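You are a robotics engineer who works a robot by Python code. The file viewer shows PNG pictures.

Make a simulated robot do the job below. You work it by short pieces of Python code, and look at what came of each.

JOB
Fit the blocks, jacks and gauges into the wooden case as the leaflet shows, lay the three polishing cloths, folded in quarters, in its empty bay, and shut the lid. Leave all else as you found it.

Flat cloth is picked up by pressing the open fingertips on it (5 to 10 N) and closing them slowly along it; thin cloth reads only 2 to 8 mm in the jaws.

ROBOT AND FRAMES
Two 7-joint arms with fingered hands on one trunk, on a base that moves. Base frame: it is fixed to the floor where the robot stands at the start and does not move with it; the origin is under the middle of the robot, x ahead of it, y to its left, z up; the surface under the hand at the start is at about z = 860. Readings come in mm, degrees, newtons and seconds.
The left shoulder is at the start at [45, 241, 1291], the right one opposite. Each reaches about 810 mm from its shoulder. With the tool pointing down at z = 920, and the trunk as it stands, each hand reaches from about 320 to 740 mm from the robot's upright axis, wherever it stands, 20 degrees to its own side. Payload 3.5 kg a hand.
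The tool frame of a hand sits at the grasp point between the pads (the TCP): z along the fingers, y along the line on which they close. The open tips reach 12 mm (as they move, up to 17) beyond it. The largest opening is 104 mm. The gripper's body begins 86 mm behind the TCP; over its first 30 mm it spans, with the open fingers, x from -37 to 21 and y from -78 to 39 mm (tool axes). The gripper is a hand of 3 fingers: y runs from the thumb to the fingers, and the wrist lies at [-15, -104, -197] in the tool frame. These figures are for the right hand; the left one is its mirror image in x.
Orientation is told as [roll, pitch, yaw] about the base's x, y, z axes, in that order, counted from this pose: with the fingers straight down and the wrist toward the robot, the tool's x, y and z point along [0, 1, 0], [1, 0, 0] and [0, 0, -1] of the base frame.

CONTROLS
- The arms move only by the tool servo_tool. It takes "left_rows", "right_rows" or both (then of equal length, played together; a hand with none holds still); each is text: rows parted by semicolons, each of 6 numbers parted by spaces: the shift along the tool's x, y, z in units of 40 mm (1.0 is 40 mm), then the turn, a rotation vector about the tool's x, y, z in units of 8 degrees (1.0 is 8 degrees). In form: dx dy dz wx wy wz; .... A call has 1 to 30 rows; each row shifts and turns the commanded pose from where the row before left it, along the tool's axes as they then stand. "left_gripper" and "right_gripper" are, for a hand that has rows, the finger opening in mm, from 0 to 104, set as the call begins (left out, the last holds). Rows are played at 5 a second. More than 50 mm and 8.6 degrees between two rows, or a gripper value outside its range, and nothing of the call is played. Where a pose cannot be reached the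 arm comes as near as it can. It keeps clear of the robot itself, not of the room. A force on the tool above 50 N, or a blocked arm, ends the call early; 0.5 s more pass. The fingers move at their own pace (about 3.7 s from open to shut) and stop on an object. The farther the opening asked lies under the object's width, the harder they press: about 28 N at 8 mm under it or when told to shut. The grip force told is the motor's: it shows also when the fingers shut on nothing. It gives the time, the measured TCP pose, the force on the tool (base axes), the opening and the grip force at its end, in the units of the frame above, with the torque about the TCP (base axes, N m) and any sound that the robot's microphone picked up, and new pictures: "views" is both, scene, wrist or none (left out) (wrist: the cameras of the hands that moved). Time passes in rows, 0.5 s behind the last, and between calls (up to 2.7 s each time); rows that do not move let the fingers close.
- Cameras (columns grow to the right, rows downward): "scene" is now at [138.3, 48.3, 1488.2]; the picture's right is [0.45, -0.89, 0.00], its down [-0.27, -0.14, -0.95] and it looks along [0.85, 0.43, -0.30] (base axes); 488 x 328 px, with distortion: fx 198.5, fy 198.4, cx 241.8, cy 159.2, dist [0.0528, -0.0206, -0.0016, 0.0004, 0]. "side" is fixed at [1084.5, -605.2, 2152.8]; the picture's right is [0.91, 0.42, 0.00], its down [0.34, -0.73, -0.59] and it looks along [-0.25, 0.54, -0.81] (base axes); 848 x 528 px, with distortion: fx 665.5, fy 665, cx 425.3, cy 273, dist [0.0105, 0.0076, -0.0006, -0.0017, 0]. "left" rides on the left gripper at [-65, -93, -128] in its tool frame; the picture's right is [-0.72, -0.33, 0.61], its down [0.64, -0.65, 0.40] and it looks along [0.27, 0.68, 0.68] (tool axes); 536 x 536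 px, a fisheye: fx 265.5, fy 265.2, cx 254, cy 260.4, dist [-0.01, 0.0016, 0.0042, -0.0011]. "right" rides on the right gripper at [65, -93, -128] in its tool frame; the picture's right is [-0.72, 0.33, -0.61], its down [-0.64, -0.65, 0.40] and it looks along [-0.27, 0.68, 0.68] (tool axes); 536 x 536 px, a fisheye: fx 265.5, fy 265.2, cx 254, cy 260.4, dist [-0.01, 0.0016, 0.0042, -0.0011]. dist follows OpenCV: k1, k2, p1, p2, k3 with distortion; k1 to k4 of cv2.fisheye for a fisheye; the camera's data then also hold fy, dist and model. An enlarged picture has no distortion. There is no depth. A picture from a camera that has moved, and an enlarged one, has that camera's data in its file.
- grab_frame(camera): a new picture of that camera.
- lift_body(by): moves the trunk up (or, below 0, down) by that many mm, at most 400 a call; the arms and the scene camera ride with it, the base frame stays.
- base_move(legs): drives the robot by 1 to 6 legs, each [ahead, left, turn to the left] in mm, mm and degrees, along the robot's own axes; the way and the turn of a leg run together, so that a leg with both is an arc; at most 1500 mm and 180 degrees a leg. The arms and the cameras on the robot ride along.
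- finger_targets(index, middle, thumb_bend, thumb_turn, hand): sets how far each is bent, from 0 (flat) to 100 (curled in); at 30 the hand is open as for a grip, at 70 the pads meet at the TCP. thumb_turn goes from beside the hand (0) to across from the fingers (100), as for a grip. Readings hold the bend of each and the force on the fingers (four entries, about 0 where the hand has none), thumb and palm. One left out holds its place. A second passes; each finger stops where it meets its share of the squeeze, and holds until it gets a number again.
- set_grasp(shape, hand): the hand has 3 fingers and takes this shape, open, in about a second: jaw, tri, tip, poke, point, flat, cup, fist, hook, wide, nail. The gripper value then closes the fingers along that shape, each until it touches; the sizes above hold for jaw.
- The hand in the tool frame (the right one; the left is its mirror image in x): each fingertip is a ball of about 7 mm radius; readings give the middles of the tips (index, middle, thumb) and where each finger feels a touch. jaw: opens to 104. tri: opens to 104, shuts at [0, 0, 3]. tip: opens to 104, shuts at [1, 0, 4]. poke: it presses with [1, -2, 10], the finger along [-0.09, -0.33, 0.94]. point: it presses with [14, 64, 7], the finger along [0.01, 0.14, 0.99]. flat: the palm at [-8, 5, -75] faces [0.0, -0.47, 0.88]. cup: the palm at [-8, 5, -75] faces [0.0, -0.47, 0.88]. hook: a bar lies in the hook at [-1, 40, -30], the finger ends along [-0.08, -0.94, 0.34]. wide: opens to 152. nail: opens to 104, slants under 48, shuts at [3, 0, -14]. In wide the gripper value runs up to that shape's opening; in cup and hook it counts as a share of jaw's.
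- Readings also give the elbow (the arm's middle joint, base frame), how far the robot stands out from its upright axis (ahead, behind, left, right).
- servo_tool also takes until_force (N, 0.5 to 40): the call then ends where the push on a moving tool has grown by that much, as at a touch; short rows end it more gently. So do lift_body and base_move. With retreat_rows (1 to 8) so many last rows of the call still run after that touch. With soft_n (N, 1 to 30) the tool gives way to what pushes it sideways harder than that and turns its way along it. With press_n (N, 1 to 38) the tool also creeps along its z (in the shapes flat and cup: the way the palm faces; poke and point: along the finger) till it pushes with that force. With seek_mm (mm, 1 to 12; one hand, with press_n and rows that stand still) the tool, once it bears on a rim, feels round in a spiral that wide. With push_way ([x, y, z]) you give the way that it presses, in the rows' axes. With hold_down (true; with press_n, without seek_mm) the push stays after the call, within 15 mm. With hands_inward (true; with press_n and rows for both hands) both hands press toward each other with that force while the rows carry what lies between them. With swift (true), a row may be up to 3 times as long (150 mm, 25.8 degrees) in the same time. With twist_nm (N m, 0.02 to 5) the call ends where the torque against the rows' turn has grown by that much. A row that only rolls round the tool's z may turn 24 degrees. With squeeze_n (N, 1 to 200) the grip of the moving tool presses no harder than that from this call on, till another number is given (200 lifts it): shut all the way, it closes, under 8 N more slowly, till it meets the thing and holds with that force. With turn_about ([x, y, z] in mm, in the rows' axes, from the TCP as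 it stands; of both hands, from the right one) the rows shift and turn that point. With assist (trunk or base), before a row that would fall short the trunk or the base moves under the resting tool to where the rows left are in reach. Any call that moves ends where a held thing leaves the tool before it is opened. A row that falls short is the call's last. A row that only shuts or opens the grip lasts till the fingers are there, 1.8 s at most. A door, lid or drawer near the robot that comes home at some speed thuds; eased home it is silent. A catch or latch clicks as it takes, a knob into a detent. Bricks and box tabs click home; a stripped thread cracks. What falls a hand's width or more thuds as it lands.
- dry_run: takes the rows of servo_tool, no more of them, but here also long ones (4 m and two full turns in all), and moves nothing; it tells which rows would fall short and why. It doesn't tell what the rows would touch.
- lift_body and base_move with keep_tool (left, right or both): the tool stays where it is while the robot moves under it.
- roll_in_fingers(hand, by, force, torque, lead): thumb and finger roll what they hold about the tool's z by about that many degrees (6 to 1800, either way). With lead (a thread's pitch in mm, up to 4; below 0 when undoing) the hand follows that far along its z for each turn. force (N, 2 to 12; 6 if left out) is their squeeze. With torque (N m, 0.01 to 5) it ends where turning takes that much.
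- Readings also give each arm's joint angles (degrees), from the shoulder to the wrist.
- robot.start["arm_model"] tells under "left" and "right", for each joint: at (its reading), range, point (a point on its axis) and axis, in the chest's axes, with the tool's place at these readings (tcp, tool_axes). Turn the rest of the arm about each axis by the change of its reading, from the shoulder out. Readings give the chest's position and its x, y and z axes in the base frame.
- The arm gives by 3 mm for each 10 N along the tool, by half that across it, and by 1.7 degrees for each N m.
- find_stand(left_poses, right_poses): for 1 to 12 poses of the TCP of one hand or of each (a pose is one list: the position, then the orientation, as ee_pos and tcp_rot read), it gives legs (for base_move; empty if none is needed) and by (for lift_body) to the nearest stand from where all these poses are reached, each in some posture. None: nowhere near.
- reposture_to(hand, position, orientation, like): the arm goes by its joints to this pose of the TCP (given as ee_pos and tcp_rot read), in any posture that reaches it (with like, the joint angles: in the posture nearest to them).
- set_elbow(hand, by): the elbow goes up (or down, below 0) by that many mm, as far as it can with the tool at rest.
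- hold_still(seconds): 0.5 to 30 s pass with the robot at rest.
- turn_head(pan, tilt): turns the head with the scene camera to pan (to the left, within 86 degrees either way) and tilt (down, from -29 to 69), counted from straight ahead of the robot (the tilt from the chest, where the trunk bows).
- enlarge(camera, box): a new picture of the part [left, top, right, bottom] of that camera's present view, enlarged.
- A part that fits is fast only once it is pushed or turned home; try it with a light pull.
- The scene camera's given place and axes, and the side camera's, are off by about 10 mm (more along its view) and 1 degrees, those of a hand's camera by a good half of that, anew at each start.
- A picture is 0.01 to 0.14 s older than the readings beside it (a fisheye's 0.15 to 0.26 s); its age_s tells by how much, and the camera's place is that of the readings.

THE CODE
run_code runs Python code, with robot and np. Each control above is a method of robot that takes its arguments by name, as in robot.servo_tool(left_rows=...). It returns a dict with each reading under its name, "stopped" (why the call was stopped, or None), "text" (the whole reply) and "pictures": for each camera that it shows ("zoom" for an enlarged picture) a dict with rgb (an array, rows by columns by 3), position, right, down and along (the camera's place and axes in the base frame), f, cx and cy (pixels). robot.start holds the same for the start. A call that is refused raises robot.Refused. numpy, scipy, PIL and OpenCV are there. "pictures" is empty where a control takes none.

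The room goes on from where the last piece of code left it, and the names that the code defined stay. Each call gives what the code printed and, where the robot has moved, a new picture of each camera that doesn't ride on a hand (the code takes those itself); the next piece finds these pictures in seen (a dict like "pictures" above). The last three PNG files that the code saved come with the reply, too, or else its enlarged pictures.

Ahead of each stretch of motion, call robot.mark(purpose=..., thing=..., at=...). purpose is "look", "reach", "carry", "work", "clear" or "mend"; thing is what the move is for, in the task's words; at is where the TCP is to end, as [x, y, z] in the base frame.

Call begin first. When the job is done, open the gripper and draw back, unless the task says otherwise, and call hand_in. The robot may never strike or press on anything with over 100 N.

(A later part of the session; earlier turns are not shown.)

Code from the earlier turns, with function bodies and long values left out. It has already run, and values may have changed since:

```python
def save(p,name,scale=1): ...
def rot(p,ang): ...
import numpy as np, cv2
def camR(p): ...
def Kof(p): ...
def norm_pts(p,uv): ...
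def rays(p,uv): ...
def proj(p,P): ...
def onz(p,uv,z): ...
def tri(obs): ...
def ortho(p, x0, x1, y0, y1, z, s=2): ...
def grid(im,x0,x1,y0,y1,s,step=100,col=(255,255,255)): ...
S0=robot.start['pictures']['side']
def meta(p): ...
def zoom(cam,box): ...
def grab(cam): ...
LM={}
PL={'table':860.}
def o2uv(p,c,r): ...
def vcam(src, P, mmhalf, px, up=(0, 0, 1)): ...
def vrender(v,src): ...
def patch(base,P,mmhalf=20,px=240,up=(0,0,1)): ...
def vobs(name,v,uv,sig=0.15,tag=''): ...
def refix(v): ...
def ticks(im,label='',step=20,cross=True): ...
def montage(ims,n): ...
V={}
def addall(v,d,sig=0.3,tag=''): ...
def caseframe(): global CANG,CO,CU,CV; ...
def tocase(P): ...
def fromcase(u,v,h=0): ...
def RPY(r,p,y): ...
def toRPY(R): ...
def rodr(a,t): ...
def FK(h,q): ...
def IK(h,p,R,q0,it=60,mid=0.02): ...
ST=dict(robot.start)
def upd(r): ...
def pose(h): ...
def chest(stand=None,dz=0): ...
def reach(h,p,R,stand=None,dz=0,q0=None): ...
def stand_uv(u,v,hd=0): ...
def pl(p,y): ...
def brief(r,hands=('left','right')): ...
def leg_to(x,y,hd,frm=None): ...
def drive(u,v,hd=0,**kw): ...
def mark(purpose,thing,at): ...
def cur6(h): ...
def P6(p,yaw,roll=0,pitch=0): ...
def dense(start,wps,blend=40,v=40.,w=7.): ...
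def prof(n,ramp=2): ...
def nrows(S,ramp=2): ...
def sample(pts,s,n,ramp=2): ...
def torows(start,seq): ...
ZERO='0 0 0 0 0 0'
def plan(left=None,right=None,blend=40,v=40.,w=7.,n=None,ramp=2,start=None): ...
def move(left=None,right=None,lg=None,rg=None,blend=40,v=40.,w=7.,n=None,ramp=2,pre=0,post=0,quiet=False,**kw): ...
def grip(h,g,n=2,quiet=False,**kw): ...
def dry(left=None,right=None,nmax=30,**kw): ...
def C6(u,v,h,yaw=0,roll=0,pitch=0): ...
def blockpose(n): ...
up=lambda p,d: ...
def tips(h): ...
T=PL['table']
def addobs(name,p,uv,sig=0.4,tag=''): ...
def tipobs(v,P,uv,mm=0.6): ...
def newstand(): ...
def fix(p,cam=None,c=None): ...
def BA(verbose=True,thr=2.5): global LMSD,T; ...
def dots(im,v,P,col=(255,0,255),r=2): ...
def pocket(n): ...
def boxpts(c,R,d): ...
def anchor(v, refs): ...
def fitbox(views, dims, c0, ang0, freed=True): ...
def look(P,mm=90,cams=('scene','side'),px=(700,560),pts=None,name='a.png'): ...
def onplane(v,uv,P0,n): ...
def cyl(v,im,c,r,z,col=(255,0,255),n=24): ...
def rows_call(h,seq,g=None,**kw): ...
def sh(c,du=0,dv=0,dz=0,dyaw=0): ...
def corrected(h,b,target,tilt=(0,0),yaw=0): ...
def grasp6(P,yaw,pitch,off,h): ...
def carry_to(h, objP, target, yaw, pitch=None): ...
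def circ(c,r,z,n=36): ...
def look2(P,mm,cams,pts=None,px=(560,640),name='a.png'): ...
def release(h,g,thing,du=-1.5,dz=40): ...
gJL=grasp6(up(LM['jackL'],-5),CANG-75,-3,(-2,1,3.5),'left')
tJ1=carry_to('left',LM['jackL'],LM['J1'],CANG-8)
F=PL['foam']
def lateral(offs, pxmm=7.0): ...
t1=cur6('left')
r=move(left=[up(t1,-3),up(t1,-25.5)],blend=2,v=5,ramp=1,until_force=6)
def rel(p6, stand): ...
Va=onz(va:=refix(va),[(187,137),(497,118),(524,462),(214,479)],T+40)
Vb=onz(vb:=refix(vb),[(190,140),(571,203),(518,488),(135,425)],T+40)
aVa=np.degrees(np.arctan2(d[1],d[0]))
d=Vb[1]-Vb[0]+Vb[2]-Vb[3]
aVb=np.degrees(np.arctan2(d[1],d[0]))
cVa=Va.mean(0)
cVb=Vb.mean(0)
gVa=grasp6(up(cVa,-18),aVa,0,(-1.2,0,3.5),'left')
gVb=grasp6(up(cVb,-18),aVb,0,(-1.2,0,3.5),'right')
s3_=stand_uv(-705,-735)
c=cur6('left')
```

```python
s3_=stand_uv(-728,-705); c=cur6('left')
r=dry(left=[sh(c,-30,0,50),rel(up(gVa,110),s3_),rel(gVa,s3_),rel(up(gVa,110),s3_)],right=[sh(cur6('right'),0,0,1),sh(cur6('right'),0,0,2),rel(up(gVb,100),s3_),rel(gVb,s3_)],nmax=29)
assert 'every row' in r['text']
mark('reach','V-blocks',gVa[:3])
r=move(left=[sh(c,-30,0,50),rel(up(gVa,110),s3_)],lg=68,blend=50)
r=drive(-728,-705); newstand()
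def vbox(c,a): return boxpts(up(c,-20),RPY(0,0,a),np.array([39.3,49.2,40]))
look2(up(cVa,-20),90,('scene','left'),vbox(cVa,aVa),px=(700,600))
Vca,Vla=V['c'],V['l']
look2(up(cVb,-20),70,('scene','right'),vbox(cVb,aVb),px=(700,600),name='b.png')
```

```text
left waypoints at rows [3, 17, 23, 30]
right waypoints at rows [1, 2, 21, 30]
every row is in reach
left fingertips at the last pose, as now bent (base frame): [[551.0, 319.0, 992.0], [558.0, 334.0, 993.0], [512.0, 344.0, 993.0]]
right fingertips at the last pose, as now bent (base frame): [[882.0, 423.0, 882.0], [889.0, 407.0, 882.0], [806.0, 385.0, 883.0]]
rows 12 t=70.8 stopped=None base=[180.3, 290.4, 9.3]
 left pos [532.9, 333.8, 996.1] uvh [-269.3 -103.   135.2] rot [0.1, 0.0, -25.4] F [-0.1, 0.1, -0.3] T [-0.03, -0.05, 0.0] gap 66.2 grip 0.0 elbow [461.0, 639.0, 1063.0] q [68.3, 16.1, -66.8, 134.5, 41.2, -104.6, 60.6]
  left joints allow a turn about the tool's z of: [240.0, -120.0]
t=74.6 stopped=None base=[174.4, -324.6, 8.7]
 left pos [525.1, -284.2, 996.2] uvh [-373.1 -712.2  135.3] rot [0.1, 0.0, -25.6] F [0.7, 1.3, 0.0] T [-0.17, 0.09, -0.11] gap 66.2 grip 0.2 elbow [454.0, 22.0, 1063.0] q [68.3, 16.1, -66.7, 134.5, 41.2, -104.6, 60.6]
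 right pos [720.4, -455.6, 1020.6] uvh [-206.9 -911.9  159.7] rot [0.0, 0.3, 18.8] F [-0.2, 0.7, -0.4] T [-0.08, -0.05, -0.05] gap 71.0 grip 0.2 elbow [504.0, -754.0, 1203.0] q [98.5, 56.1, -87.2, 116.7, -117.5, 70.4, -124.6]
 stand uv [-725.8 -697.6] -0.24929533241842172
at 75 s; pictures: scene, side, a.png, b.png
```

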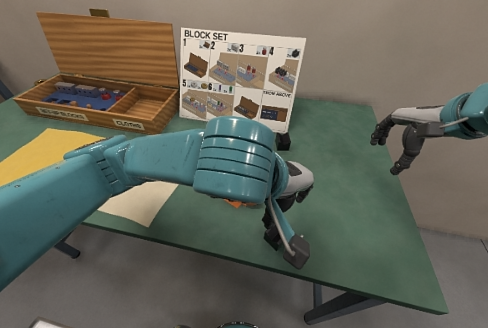

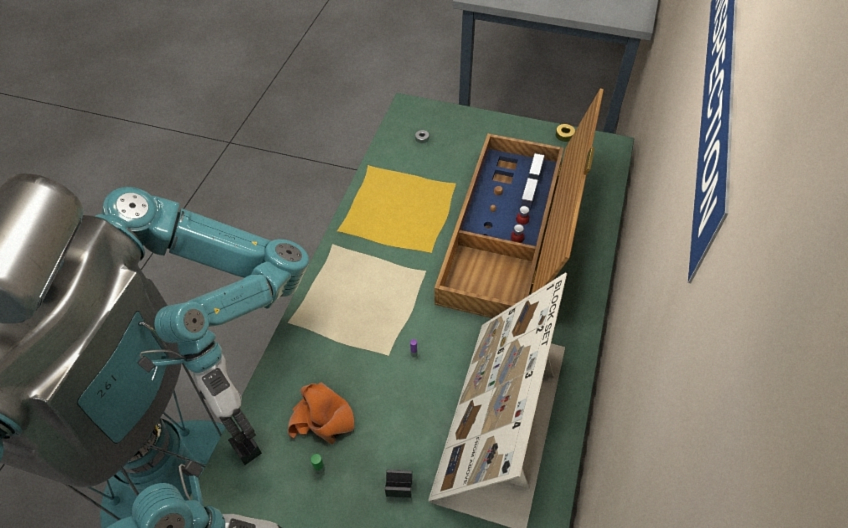

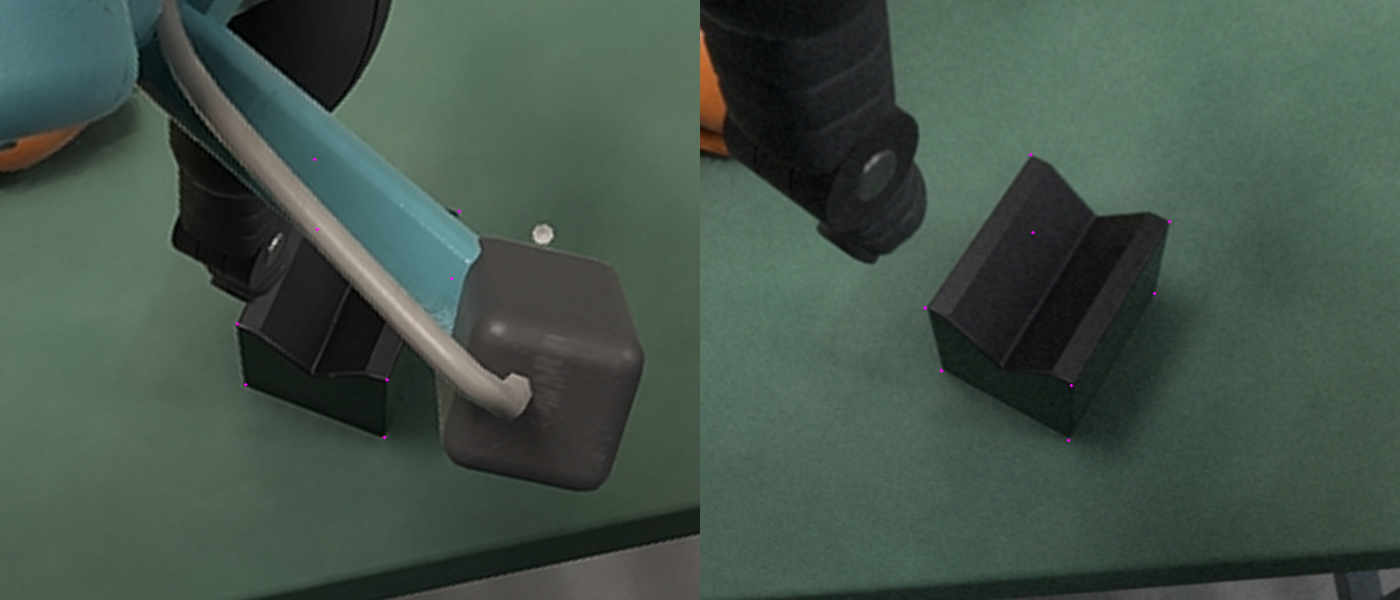

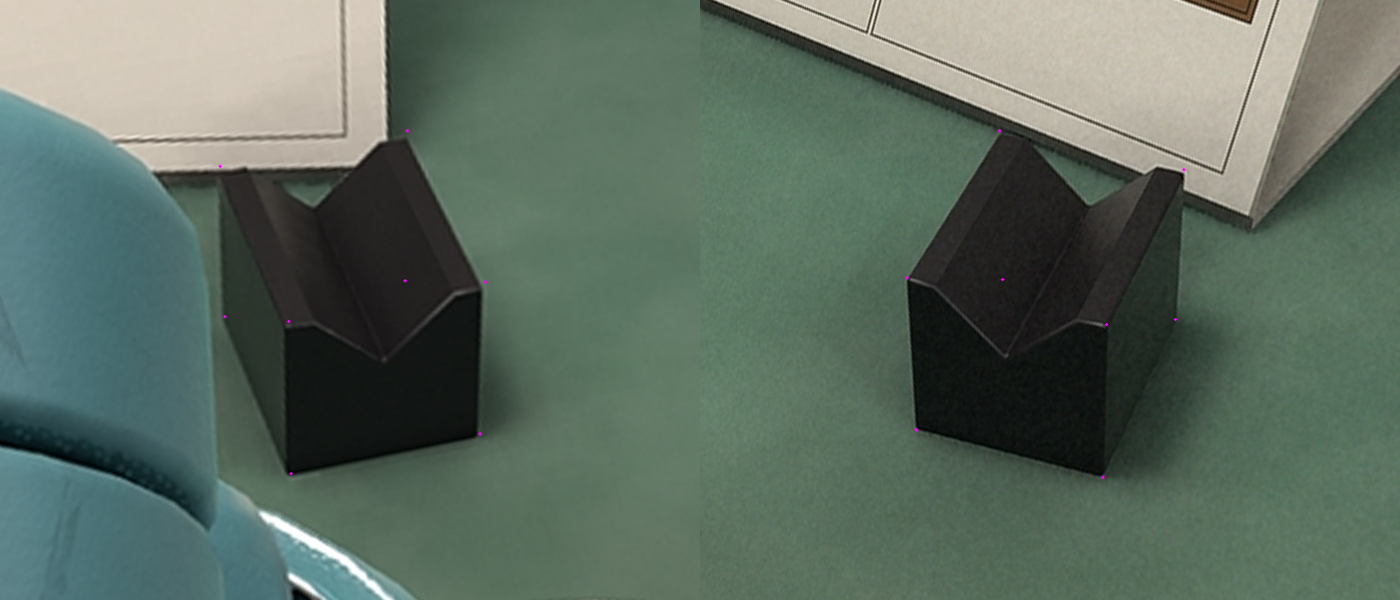

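```python
gVa[2]=T+24.8; gVb[2]=T+24.8
mark('reach','V-blocks',gVb[:3])
r=move(left=[up(gVa,50),gVa],right=[up(gVb,90),gVb],rg=68,blend=40,v=35)
print(r['left_fingertips'],r['right_fingertips'])
r=upd(robot.servo_tool(left_rows='; '.join([ZERO]*5),right_rows='; '.join([ZERO]*5),left_gripper=36,right_gripper=36,squeeze_n=24)); brief(r)
print(r['left_fingertips'],r['right_fingertips'])
look2(up(cVa,-20),70,('side','left'),vbox(cVa,aVa),px=(600,500))
look2(up(cVb,-20),70,('side','right'),vbox(cVb,aVb),px=(600,500),name='b.png')
```

```text
rows 12 t=77.3 stopped=None base=[174.4, -324.9, 8.7]
 left pos [525.9, -291.0, 885.4] uvh [-373.4 -719.1   24.5] rot [0.1, 0.0, -25.6] F [-0.2, 0.7, 0.1] T [-0.09, -0.04, -0.03] gap 66.2 grip 0.1 elbow [416.0, 39.0, 1020.0] q [58.8, 21.1, -81.2, 128.3, 24.0, -88.8, 60.4]
 right pos [839.7, -226.0, 885.7] uvh [ -53.3 -703.7   24.8] rot [0.1, 0.0, 22.3] F [0.1, 0.4, 0.0] T [-0.07, 0.02, -0.01] gap 68.5 grip 0.1 elbow [565.0, -484.0, 1134.0] q [85.4, 1.2, -91.8, 45.4, -121.6, 50.1, -137.6]
  left joints allow a turn about the tool's z of: [170.0, -30.0]
  right joints allow a turn about the tool's z of: [30.0, -20.0]
[[-5.5, 41.1, 3.8], [10.6, 40.7, 2.8], [0.1, -42.8, 2.8]] [[5.8, 40.6, 4.3], [-11.5, 41.4, 4.7], [0.0, -42.0, 2.7]]
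t=79.3 stopped=None base=[174.4, -324.9, 8.7]
 left pos [525.7, -291.0, 885.4] uvh [-373.6 -719.    24.5] rot [0.0, 0.1, -25.6] F [-0.5, 0.5, 0.7] T [0.0, 0.02, -0.03] gap 41.8 grip 20.8 elbow [416.0, 39.0, 1020.0] q [58.8, 21.1, -81.2, 128.3, 24.0, -88.8, 60.3]
 right pos [840.4, -226.0, 885.6] uvh [ -52.6 -703.8   24.7] rot [0.0, 0.0, 22.3] F [0.7, 1.1, 0.2] T [-0.15, 0.0, -0.09] gap 41.5 grip 20.5 elbow [565.0, -484.0, 1134.0] q [85.4, 1.1, -91.7, 45.1, -121.5, 50.0, -137.7]
  left_mean force: [-0.48, 0.75, 0.52]
  left_touch: [[-5.8, 24.7, 4.6], [11.5, 25.4, 3.9], [-0.2, -24.4, 3.0]]
  right_mean force: [0.64, 1.11, 0.21]
  right_touch: [[5.4, 25.1, 4.0], [-11.1, 23.7, 4.6], [-0.6, -26.3, 2.9]]
  left joints allow a turn about the tool's z of: [170.0, -30.0]
  right joints allow a turn about the tool's z of: [30.0, -20.0]
[[-5.4, 30.6, 3.5], [10.6, 30.5, 3.7], [-0.4, -29.1, 2.9]] [[6.7, 28.5, 4.2], [-11.1, 29.3, 4.0], [0.4, -30.3, 2.8]]
at 79 s; pictures: scene, side, a.png, b.png
```

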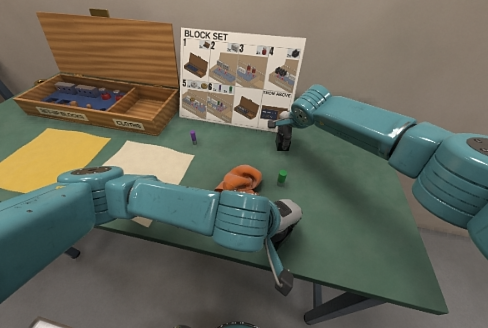

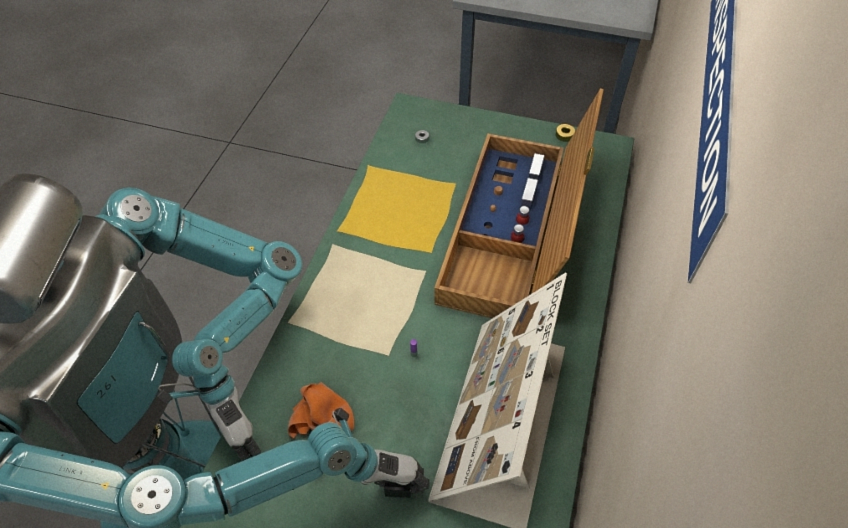

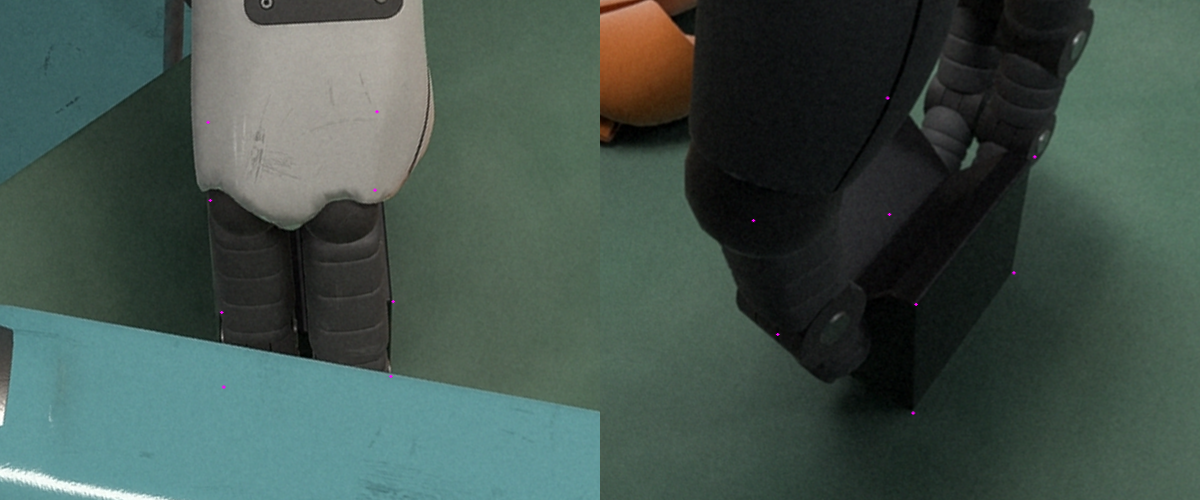

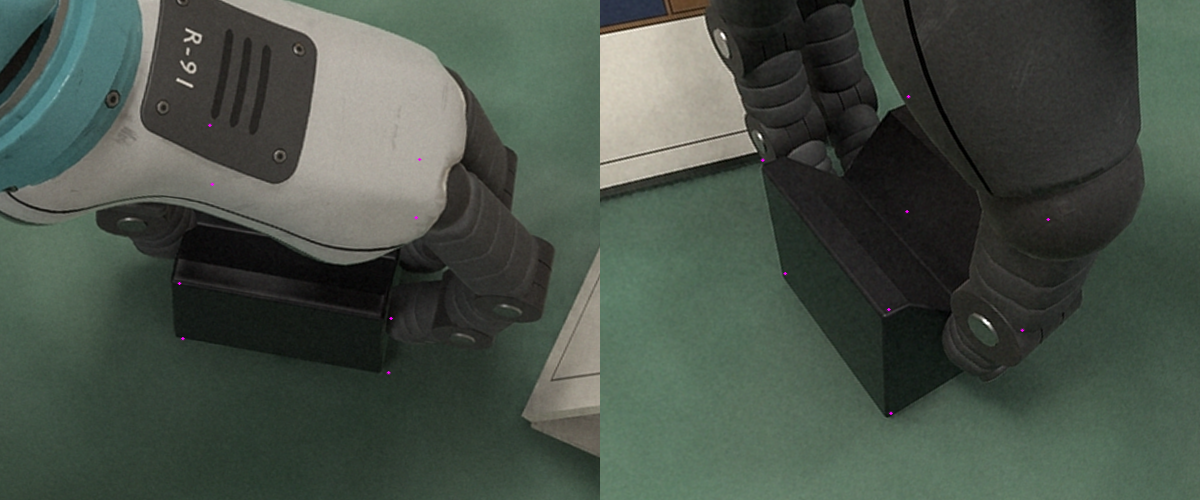

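```python
def heldof(h,c,a):
    p,R=pose(h); return R.T@(c-p), a-cur6(h)[5]
hVa=heldof('left',cVa,aVa); hVb=heldof('right',cVb+CU*-0.8,aVb); print(hVa,hVb)
def place6(held,target,hgt,pitch=0):
    yaw=CANG-held[1]; R=RPY(0,pitch,yaw); t=np.array(target,float)-R@held[0]; t[2]=T+hgt; return P6(t,yaw,0,pitch)
s4=stand_uv(-622,185)
tV1=place6(hVa,pocket('V1'),24.5+8); cl=cur6('left'); cr=cur6('right')
mark('carry','V-blocks',tV1[:3])
r=move(left=[up(cl,100),rel(up(tV1,105),s4)],right=[sh(cr,-10,0,90),rel(C6(-110,-30,140,0),s4)],blend=50,v=38)
r=drive(-622,185); newstand()
tV1=place6(hVa,pocket('V1'),24.5+8)
r=move(left=[up(tV1,70),up(tV1,22)],blend=20,v=30)
pp=[LM['V1'+k] for k in('NL','FL','FR','NR')]+[LM['V2'+k] for k in('NL','FL','FR','NR')]
look2(pocket('V1')+[0,0,20],60,('scene','side','left'),pp,px=(600,640))
```

```text
(array([  1.8,   0.4, -15.5]), np.float64(-0.11423850566821869)) (array([ -0.7,  -1.1, -15.3]), np.float64(0.18027035513691914))
rows 12 t=82.9 stopped=None base=[174.4, -324.9, 8.7]
 left pos [750.5, -204.2, 998.5] uvh [-138.  -668.3  137.6] rot [-0.3, 0.0, 8.5] F [-0.2, -0.2, -5.3] T [0.0, -0.05, 0.02] gap 41.5 grip 19.5 elbow [479.0, 5.0, 1108.0] q [77.6, 12.1, -62.7, 87.3, 34.7, -92.7, 59.1]
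 right pos [713.7, -460.2, 1000.3] uvh [-214.2 -915.4  139.4] rot [0.1, 0.0, 8.8] F [0.4, 0.7, -5.1] T [-0.09, 0.11, -0.02] gap 41.2 grip 18.4 elbow [507.0, -751.0, 1198.0] q [97.6, 55.2, -90.1, 120.1, -124.4, 75.1, -110.3]
  left_touch: [[-6.8, 24.9, 3.9], [11.1, 24.5, 3.7], [0.2, -24.7, 3.5]]
  right_touch: [[5.2, 24.6, 3.5], [-10.7, 24.0, 4.3], [0.3, -25.2, 3.3]]
  left joints allow a turn about the tool's z of: [100.0, -80.0]
  right joints allow a turn about the tool's z of: [310.0, -40.0]
t=87.4 stopped=None base=[128.1, 567.9, 9.4]
 left pos [707.4, 695.4, 997.7] uvh [-40.7 227.1 136.8] rot [-0.4, 0.0, 8.8] F [0.4, 1.0, -5.9] T [-0.12, 0.01, -0.04] gap 41.5 grip 18.9 elbow [436.0, 902.0, 1108.0] q [77.5, 12.2, -62.7, 87.6, 34.7, -92.8, 59.2]
 right pos [672.9, 439.2, 1000.4] uvh [-114.6  -20.6  139.5] rot [0.0, 0.0, 9.1] F [-0.2, 0.6, -5.6] T [-0.05, -0.05, -0.03] gap 41.5 grip 19.1 elbow [467.0, 147.0, 1198.0] q [97.6, 55.2, -90.1, 120.0, -124.4, 75.1, -110.4]
  left_touch: [[-6.4, 25.4, 3.4], [10.7, 24.2, 3.9], [0.2, -25.4, 3.6]]
  right_touch: [[5.6, 24.1, 4.2], [-11.1, 23.9, 3.8], [-0.3, -26.8, 3.2]]
 stand uv [-632.7  191.2] 0.45070466758157934
rows 6 t=89.1 stopped=None base=[131.5, 571.5, 9.3]
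 left pos [714.1, 684.6, 915.7] uvh [-35.7 215.4  54.8] rot [0.2, 0.2, 9.3] F [-0.5, 0.0, -5.4] T [-0.01, -0.07, 0.01] gap 41.5 grip 18.7 elbow [424.0, 888.0, 1070.0] q [70.3, 10.1, -66.7, 81.5, 27.7, -84.2, 60.7]
  left_touch: [[-6.2, 25.0, 4.1], [11.2, 25.6, 3.8], [0.0, -25.4, 3.2]]
  right_touch: [[6.1, 23.9, 3.8], [-11.3, 23.3, 3.3], [-0.9, -25.6, 3.1]]
  left joints allow a turn about the tool's z of: [100.0, -70.0]
at 89 s; pictures: scene, side, a.png
```

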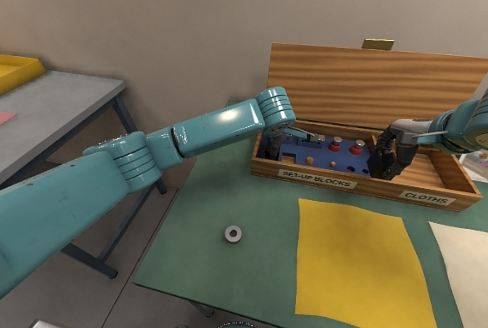

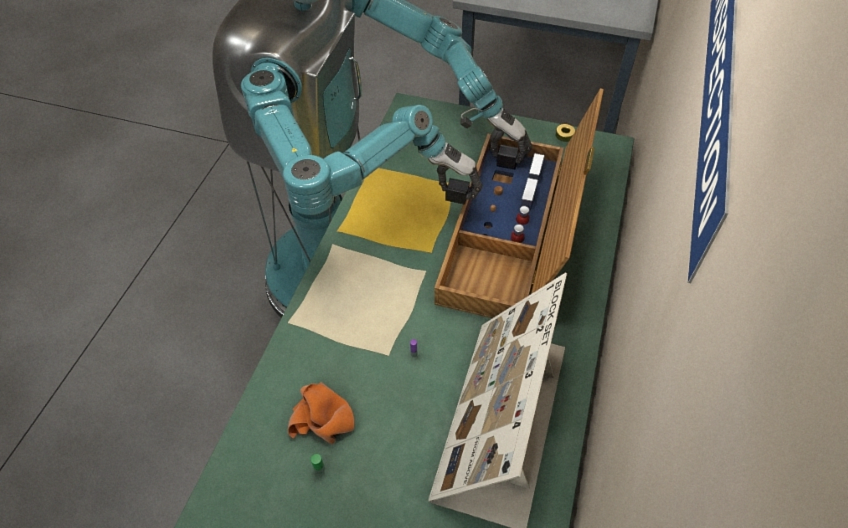

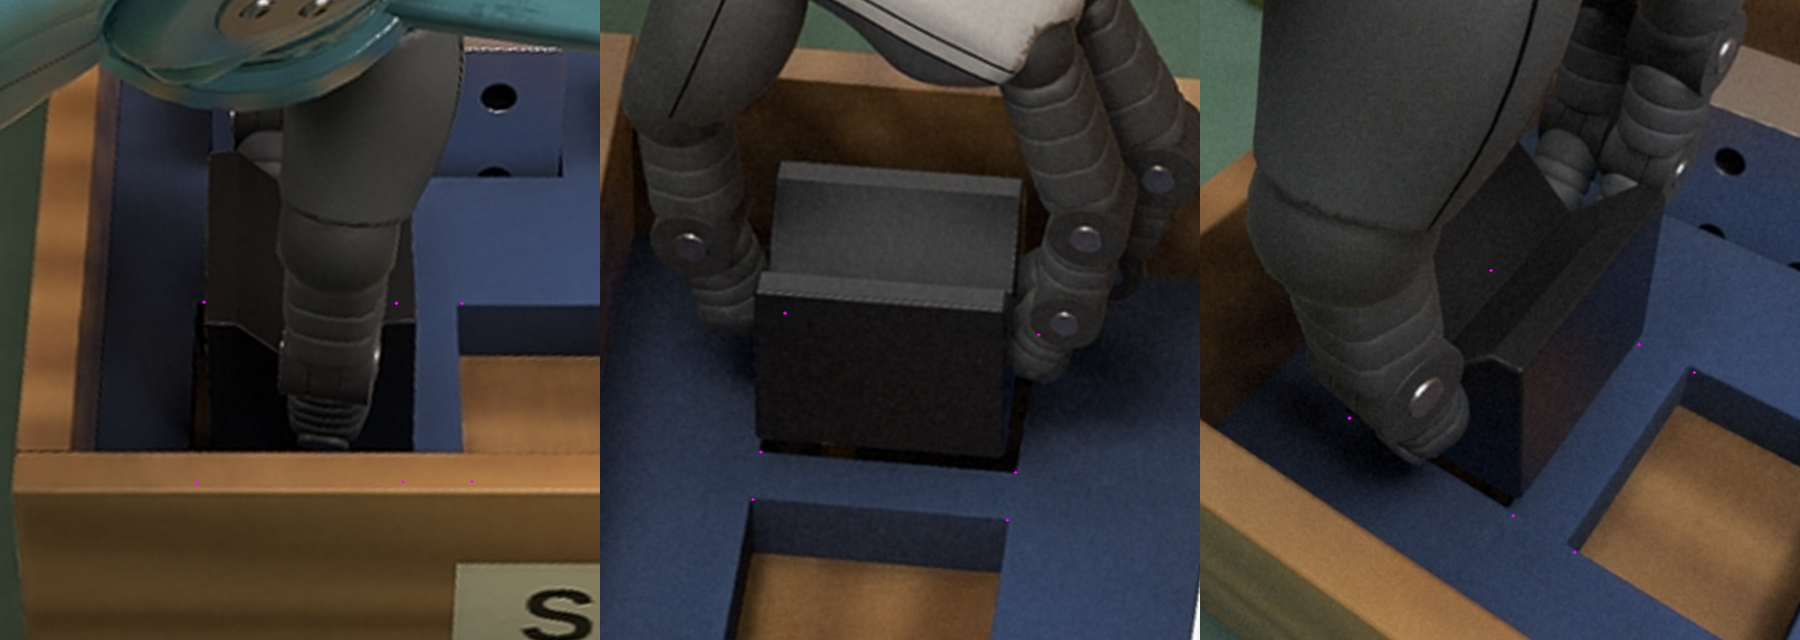

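```python
rl=[('V1NR',(310,507)),('V2NL',(372,545)),('V2FL',(491,365))]
vl=anchor(V['l'],rl)
vc=anchor(V['c'],[('V1FL',(198,302)),('V2FL',(458,305)),('B1NR',(563,178))])
vs=anchor(V['s'],[('V1NR',(160,452)),('V1FR',(416,472)),('V2NL',(151,499)),('V2FL',(407,519))])
b,x=fitbox([(vl,{(-1,-1,1):(323,372),(-1,-1,-1):(319,498),(1,-1,-1):(443,331)}),
 (vc,{(1,1,1):(209,152),(-1,1,1):(204,321),(-1,-1,1):(416,321)}),
 (vs,{(-1,1,1):(178,161),(1,1,1):(423,180),(1,-1,1):(406,312),(-1,-1,1):(155,291),(-1,-1,-1):(156,438),(1,-1,-1):(401,458)})],(49.5,39.5,39),pocket('V1')+[0,0,27],CANG)
print(tocase(pocket('V1')),tocase([LM['V1'+k] for k in('NL','FL','FR','NR')]+[LM['V2'+k] for k in('NL','FL','FR','NR')]))
```

```text
anchor left [-2.6 -7.3] spread 0.9 px/mm 5.1
  anchor scene [-3.3  2.5] spread 2.5 px/mm 4.7
  anchor side [-0.3 -0.1] spread 1.3 px/mm 5.0
centre [-36.3 216.4  48.4] bottom [-36.4 216.2  28.8] tilt about u,v [-0.6  0.4] yaw 0.53 dims [49.2 39.5 39.2] rms 0.19
[-34.8 219.2  22.9] [[-60.8 239.7  22.9]
 [ -9.  239.5  22.8]
 [ -9.1 198.9  22.9]
 [-60.4 198.7  22.9]
 [-60.2 184.9  22.9]
 [ -9.3 185.2  22.9]
 [ -9.  144.2  22.9]
 [-60.7 144.   22.9]]
at 89 s; pictures: none, as the robot has not moved
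```

```python
t1=corrected('left',b,pocket('V1'),x[3:5],x[5]); print(t1,cur6('left'))
r=move(left=[up(t1,-2.5),up(t1,-24.5)],blend=2,v=5,w=1.5,ramp=1,until_force=8)
look2(pocket('V1')+[0,0,20],70,('side','left'),boxpts(pocket('V1')+[0,0,8+19.6-22.9],RPY(0,0,CANG),np.array([39.5,49.3,39.2])),px=(600,500))
```

```text
[715.1 687.5 915.7   0.8  -0.2   8.8] [714.1 684.6 915.7   0.2   0.2   9.3]
rows 7 t=91.2 stopped=stopped in row 7 (left hand): the force on the tool changed by as much as was asked; the commanded pose now lies on the row's line, as far along as the tool got base=[131.6, 571.5, 9.3]
 left pos [715.1, 688.2, 896.4] uvh [-34.2 218.8  35.5] rot [0.8, -0.4, 8.5] F [0.9, -0.1, -4.0] T [-0.03, 0.12, -0.01] gap 41.8 grip 18.8 elbow [421.0, 891.0, 1064.0] q [69.3, 10.8, -68.7, 80.7, 26.7, -81.3, 61.0]
  left_touch: [[-6.2, 24.3, 5.7], [11.1, 25.1, 4.0], [-1.7, -24.3, 2.6]]
  right_touch: [[6.1, 23.6, 4.7], [-11.5, 23.1, 4.8], [0.1, -25.8, 2.5]]
  left joints allow a turn about the tool's z of: [100.0, -70.0]
  stopped in row 7 (left hand): the force on the tool changed by as much as was asked; the commanded pose now lies on the row's line, as far along as the tool got
at 91 s; pictures: scene, side, a.png
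```

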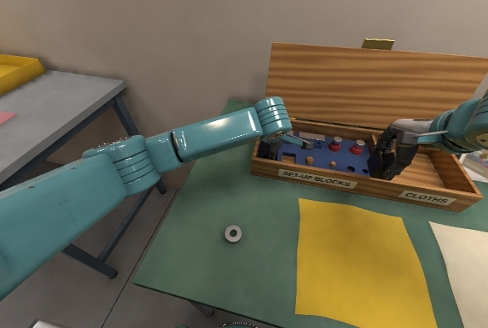

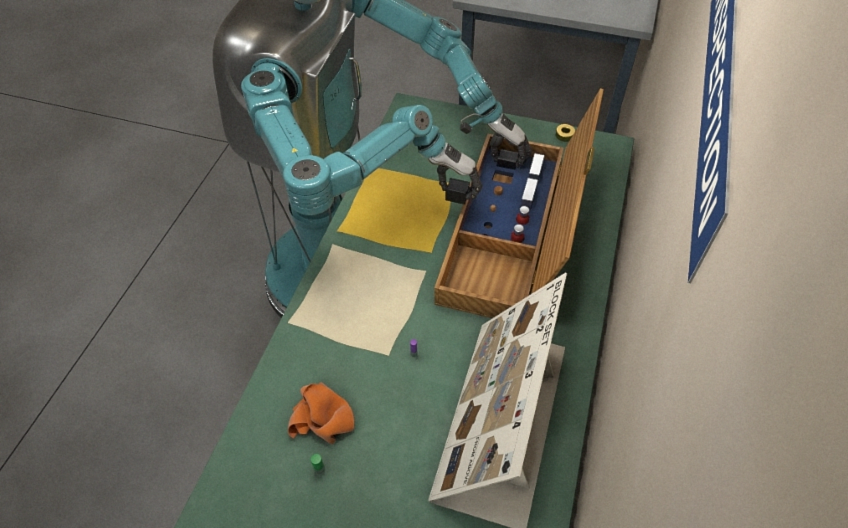

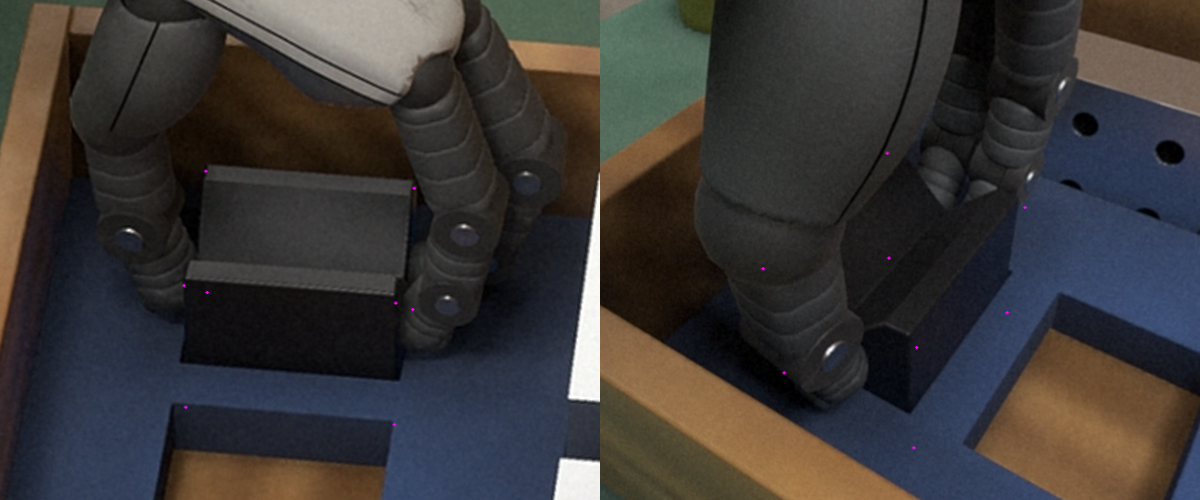

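```python
c=cur6('left'); mark('clear','first V-block',sh(c,-1,0,50)[:3])
rows_call('left',[sh(c,-0.3,0,-1),sh(c,-1,0,-0.5),sh(c,-1,0,6),sh(c,-1,0,25),sh(c,-1,0,50)],56)
print(LM['gold'],tocase(LM['gold']),LM['silver'],tocase(LM['silver']),tocase(LM['peg1']),tocase(LM['peg2']))
ims=[]
Cn=grab('scene')
for b_,n,ro,ri,hh in ((S0,'gold',28,12.5,20),(Cn,'silver',20,8,16),(S0,'silver',20,8,16)):
    v=patch(b_,LM[n]-[0,0,8],40,480); im=v['rgb'].copy()
    dots(im,v,np.vstack([circ(LM[n],ro,T+hh),circ(LM[n],ri,T+hh),circ(LM[n],ro,T)]),r=1); ims.append(im)
for b_,n,ro in ((S0,'peg1',11.5),(S0,'peg2',7),(Cn,'peg2',7)):
    v=patch(b_,LM[n]-[0,0,8],25,480); im=v['rgb'].copy()
    dots(im,v,np.vstack([circ(LM[n],ro,PL['foam']),circ(LM[n],ro-3,LM[n][2])]),r=1); ims.append(im)
save(montage(ims,3),'a.png')
gG=grasp6([LM['gold'][0],LM['gold'][1],T+10],CANG,-3,(-2,0.5,3.5),'left'); c=cur6('left')
dry(left=[up(c,40),up(gG,110),gG,up(gG,100),C6(-34,104,130,0,0,-3)])
```

```text
t=92.8 stopped=None base=[131.5, 571.6, 9.3]
 left pos [713.9, 688.1, 946.0] uvh [-35.4 218.9  85.1] rot [0.8, -0.4, 8.5] F [-0.8, 1.0, -0.7] T [-0.11, -0.16, -0.08] gap 56.5 grip 0.0 elbow [429.0, 893.0, 1083.0] q [73.0, 10.8, -65.5, 83.9, 29.7, -87.3, 59.4]
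  right_touch: [[5.8, 23.8, 3.8], [-11.8, 23.8, 3.7], [-0.8, -26.1, 3.0]]
  left joints allow a turn about the tool's z of: [100.0, -70.0]
[817.2 886.8 879.8] [ 97.5 399.1  19. ] [451.3 701.9 876. ] [-292.7  273.3   15.1] [-34.3 104.6  37.7] [-34.9  40.   36.7]
left waypoints at rows [2, 10, 14, 18, 31]
every row is in reach
left fingertips at the last pose, as now bent (base frame): [[769.0, 574.0, 989.0], [767.0, 591.0, 989.0], [698.0, 569.0, 986.0]]
at 93 s; pictures: scene, side, a.png
```

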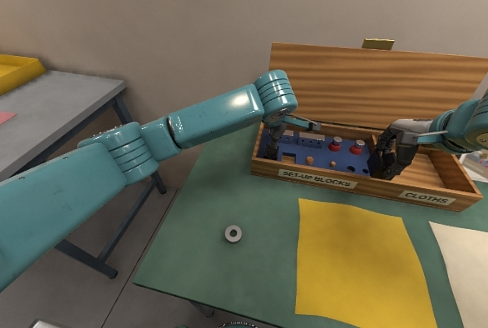

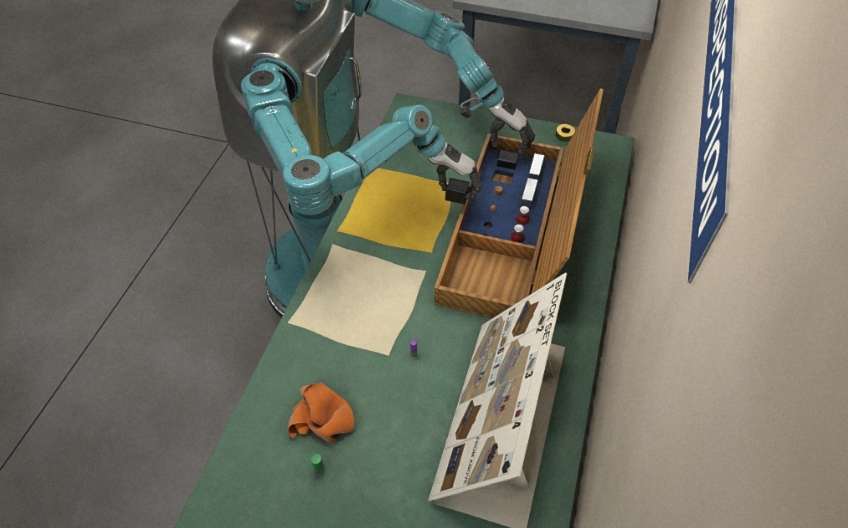

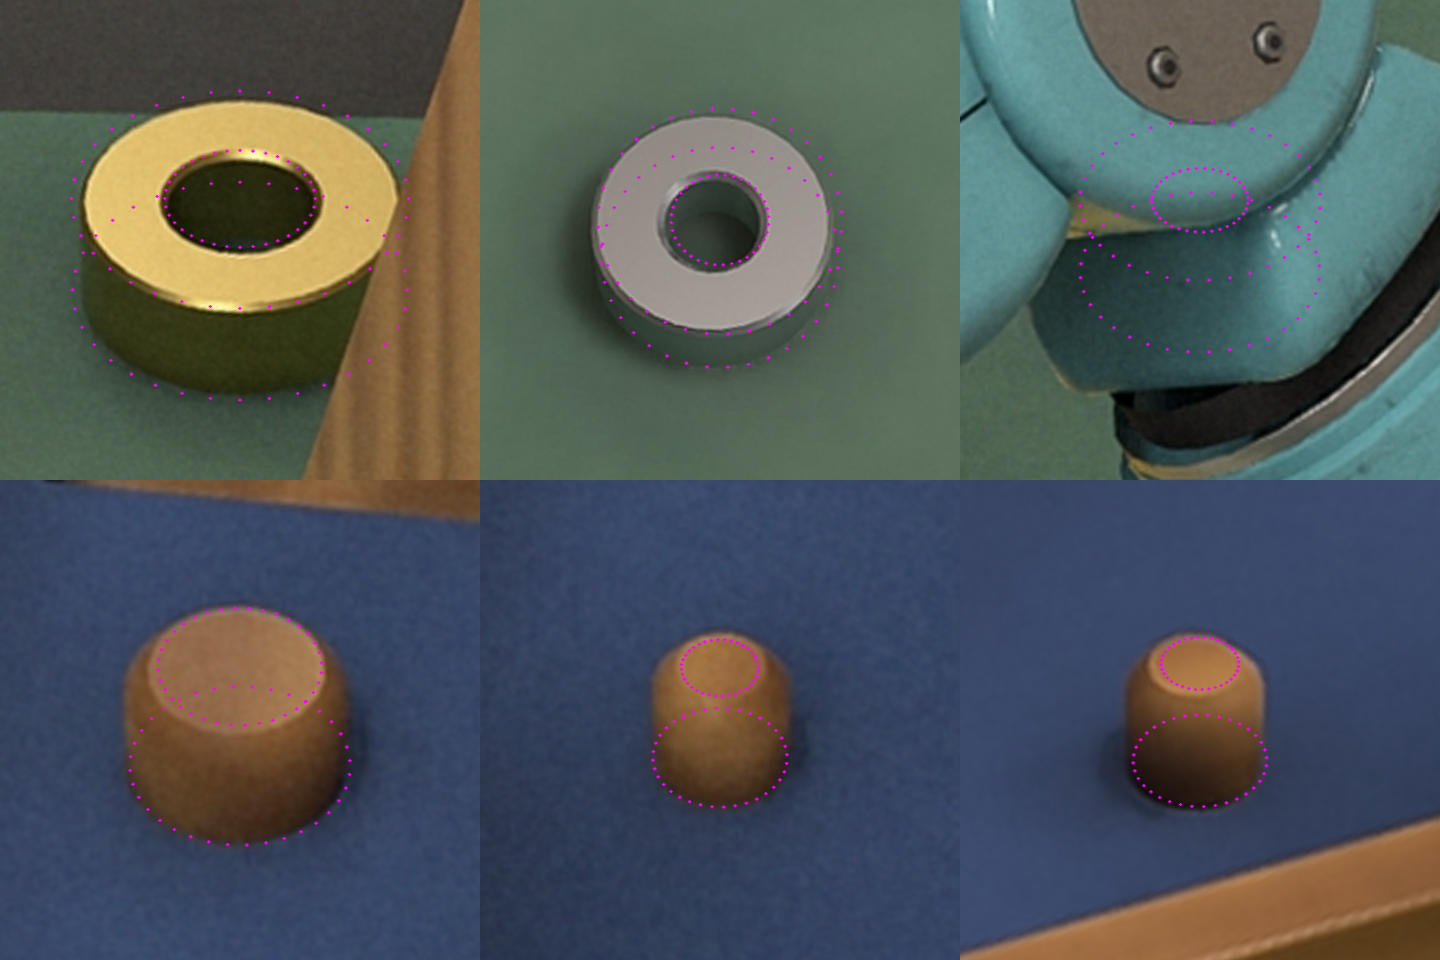

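```python
tV2=place6(hVb,pocket('V2'),24.7+8); c=cur6('left')
mark('carry','second V-block',tV2[:3])
r=move(left=[sh(c,0,20,35),up(gG,105),up(gG,40)],right=[up(tV2,105),up(tV2,22)],lg=72,blend=40,v=34)
pp=[LM['V2'+k] for k in('NL','FL','FR','NR')]+[LM['peg1']]
look2(pocket('V2')+[0,0,20],60,('scene','side','right'),pp,px=(600,640))
Vs=dict(V)
look2(LM['gold'],70,('left',),np.vstack([circ(LM['gold'],27,T+19.5),circ(LM['gold'],27,T),tips('left')]),px=(700,600),name='b.png')
```

```text
rows 11 t=95.6 stopped=None base=[131.5, 571.5, 9.3]
 left pos [816.4, 884.9, 913.9] uvh [ 96.5 397.3  53. ] rot [0.2, -3.2, 9.1] F [-0.1, 0.9, -0.3] T [-0.12, -0.03, -0.07] gap 72.8 grip 0.1 elbow [424.0, 927.0, 1099.0] q [75.1, 17.0, -55.7, 48.7, 38.2, -58.1, 27.9]
 right pos [724.2, 635.5, 915.6] uvh [-33.4 165.3  54.7] rot [0.0, -0.1, 8.7] F [-0.1, 0.5, -5.0] T [-0.06, 0.0, -0.02] gap 41.5 grip 19.8 elbow [537.0, 341.0, 1153.0] q [89.5, 14.9, -94.6, 82.6, -133.4, 71.4, -102.3]
  right_touch: [[5.6, 23.1, 4.2], [-12.0, 24.0, 4.5], [-1.2, -25.6, 2.4]]
  left joints allow a turn about the tool's z of: [30.0, -40.0]
  right joints allow a turn about the tool's z of: [70.0, -50.0]
at 96 s; pictures: scene, side, a.png, b.png
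```

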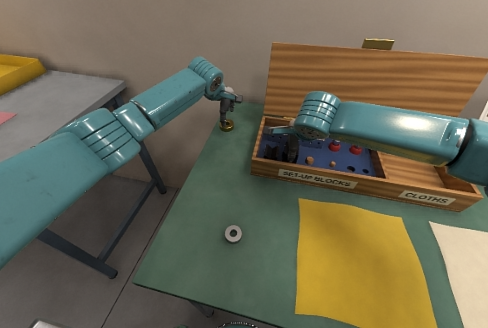

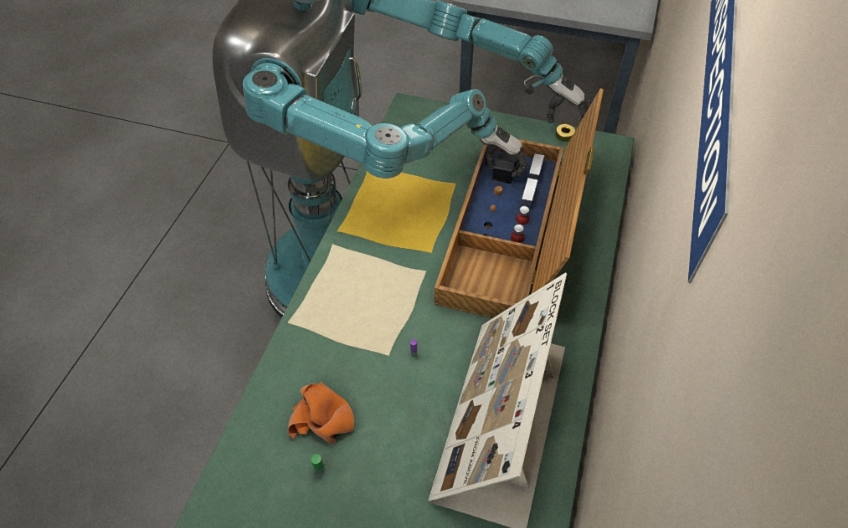

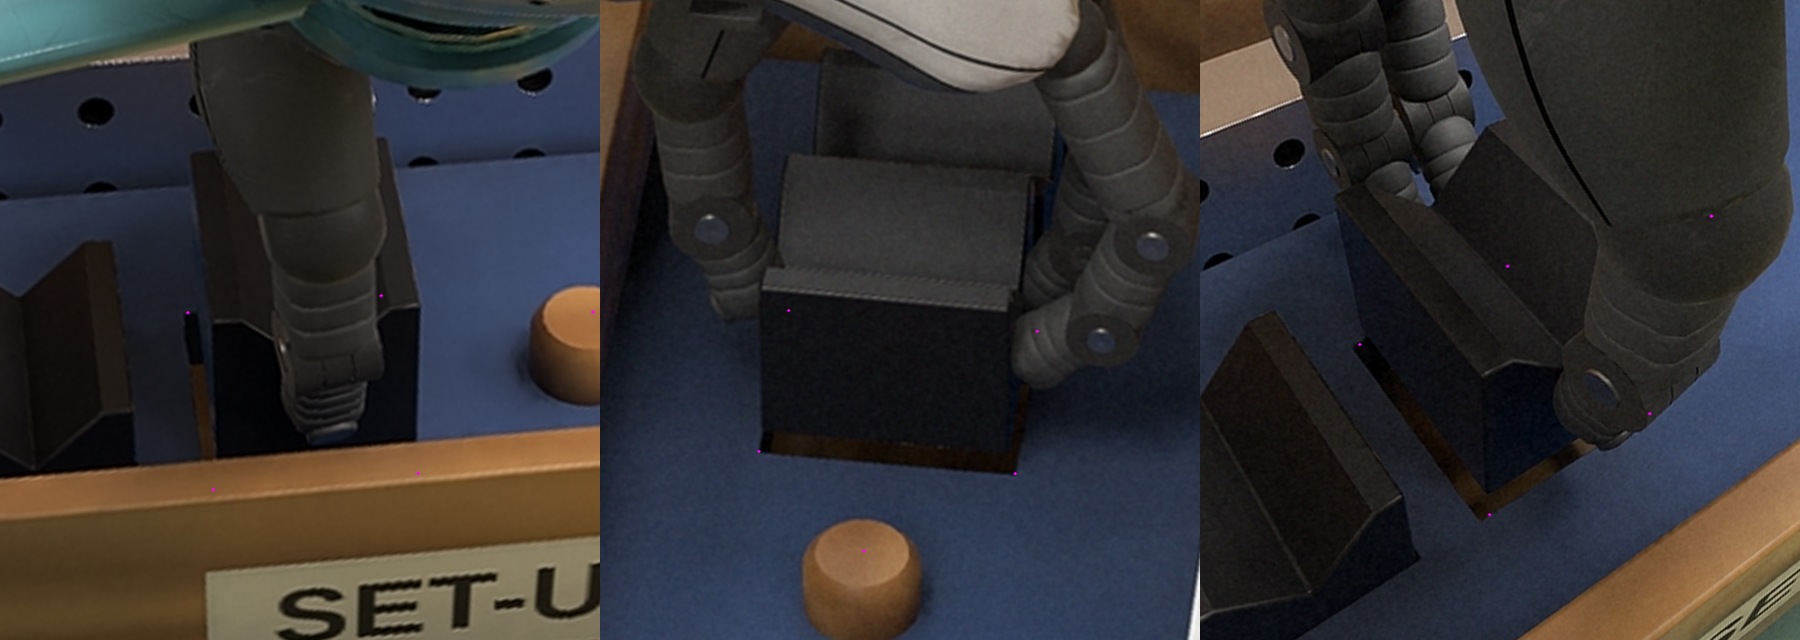

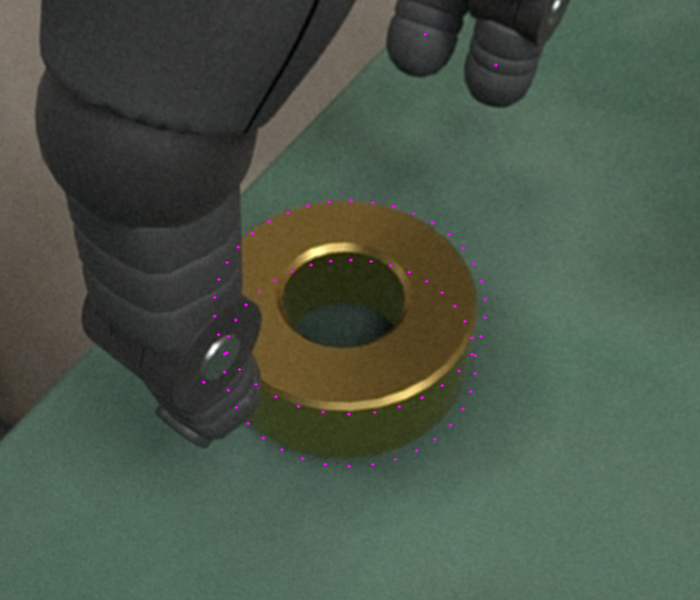

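```python
vr=anchor(Vs['r'],[('V2FL',(153,345)),('V2NL',(284,522))])
vc=anchor(Vs['c'],[('V2FL',(184,312)),('peg1',(586,314))])
vs=anchor(Vs['s'],[('V2NR',(158,452)),('V2FR',(415,474))])
b,x=fitbox([(vr,{(-1,1,1):(283,379),(-1,1,-1):(285,493),(1,1,1):(135,196),(1,1,-1):(160,322)}),
 (vc,{(1,1,1):(190,154),(1,-1,1):(385,137),(-1,1,1):(214,322),(-1,-1,1):(419,305)}),
 (vs,{(-1,1,1):(187,154),(1,1,1):(433,177),(1,-1,1):(410,311),(-1,-1,1):(162,287),(-1,-1,-1):(162,430),(1,-1,-1):(409,453)})],(49.3,39.4,39.2),pocket('V2')+[0,0,27],CANG,freed=False)
print(tocase(pocket('V2')))
t1=corrected('right',b,pocket('V2'),x[3:5],x[5]); print(t1,cur6('right'))
hb=b[2]-T
assert np.linalg.norm(t1[:3]-cur6('right')[:3])<4
r=move(right=[up(t1,-2.5),up(t1,8-hb-2)],blend=2,v=5,w=1.5,ramp=1,until_force=10)
look2(pocket('V2')+[0,0,20],70,('side','right'),boxpts(pocket('V2')+[0,0,8+19.6-22.9],RPY(0,0,CANG),np.array([39.5,49.3,39.2])),px=(500,400))
```

```text
anchor right [-5.7  4.4] spread 3.4 px/mm 4.4
  anchor scene [-5.   1.1] spread 1.5 px/mm 4.8
  anchor side [-0.1  1. ] spread 0.3 px/mm 5.0
centre [-34.7 163.3  48.8] bottom [-34.6 163.1  29.3] tilt about u,v [-0.5 -0.5] yaw -0.81 dims [49.3 39.4 39.2] rms 0.32
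[-34.8 164.6  22.9]
[724.  636.8 915.6   0.5   0.4   9.5] [724.2 635.5 915.6   0.   -0.1   8.7]
rows 6 t=97.0 stopped=None base=[131.5, 571.5, 9.3]
 right pos [723.8, 636.7, 895.8] uvh [-33.6 166.5  34.9] rot [0.5, 0.2, 9.4] F [1.1, 0.3, 1.0] T [-0.06, -0.03, -0.02] gap 41.8 grip 20.3 elbow [535.0, 343.0, 1143.0] q [87.5, 14.5, -95.5, 81.0, -134.7, 68.8, -102.4]
  right_touch: [[6.1, 24.6, 6.2], [-10.2, 24.7, 4.9], [-0.7, -26.2, 3.5]]
  right joints allow a turn about the tool's z of: [70.0, -40.0]
at 97 s; pictures: scene, side, a.png
```

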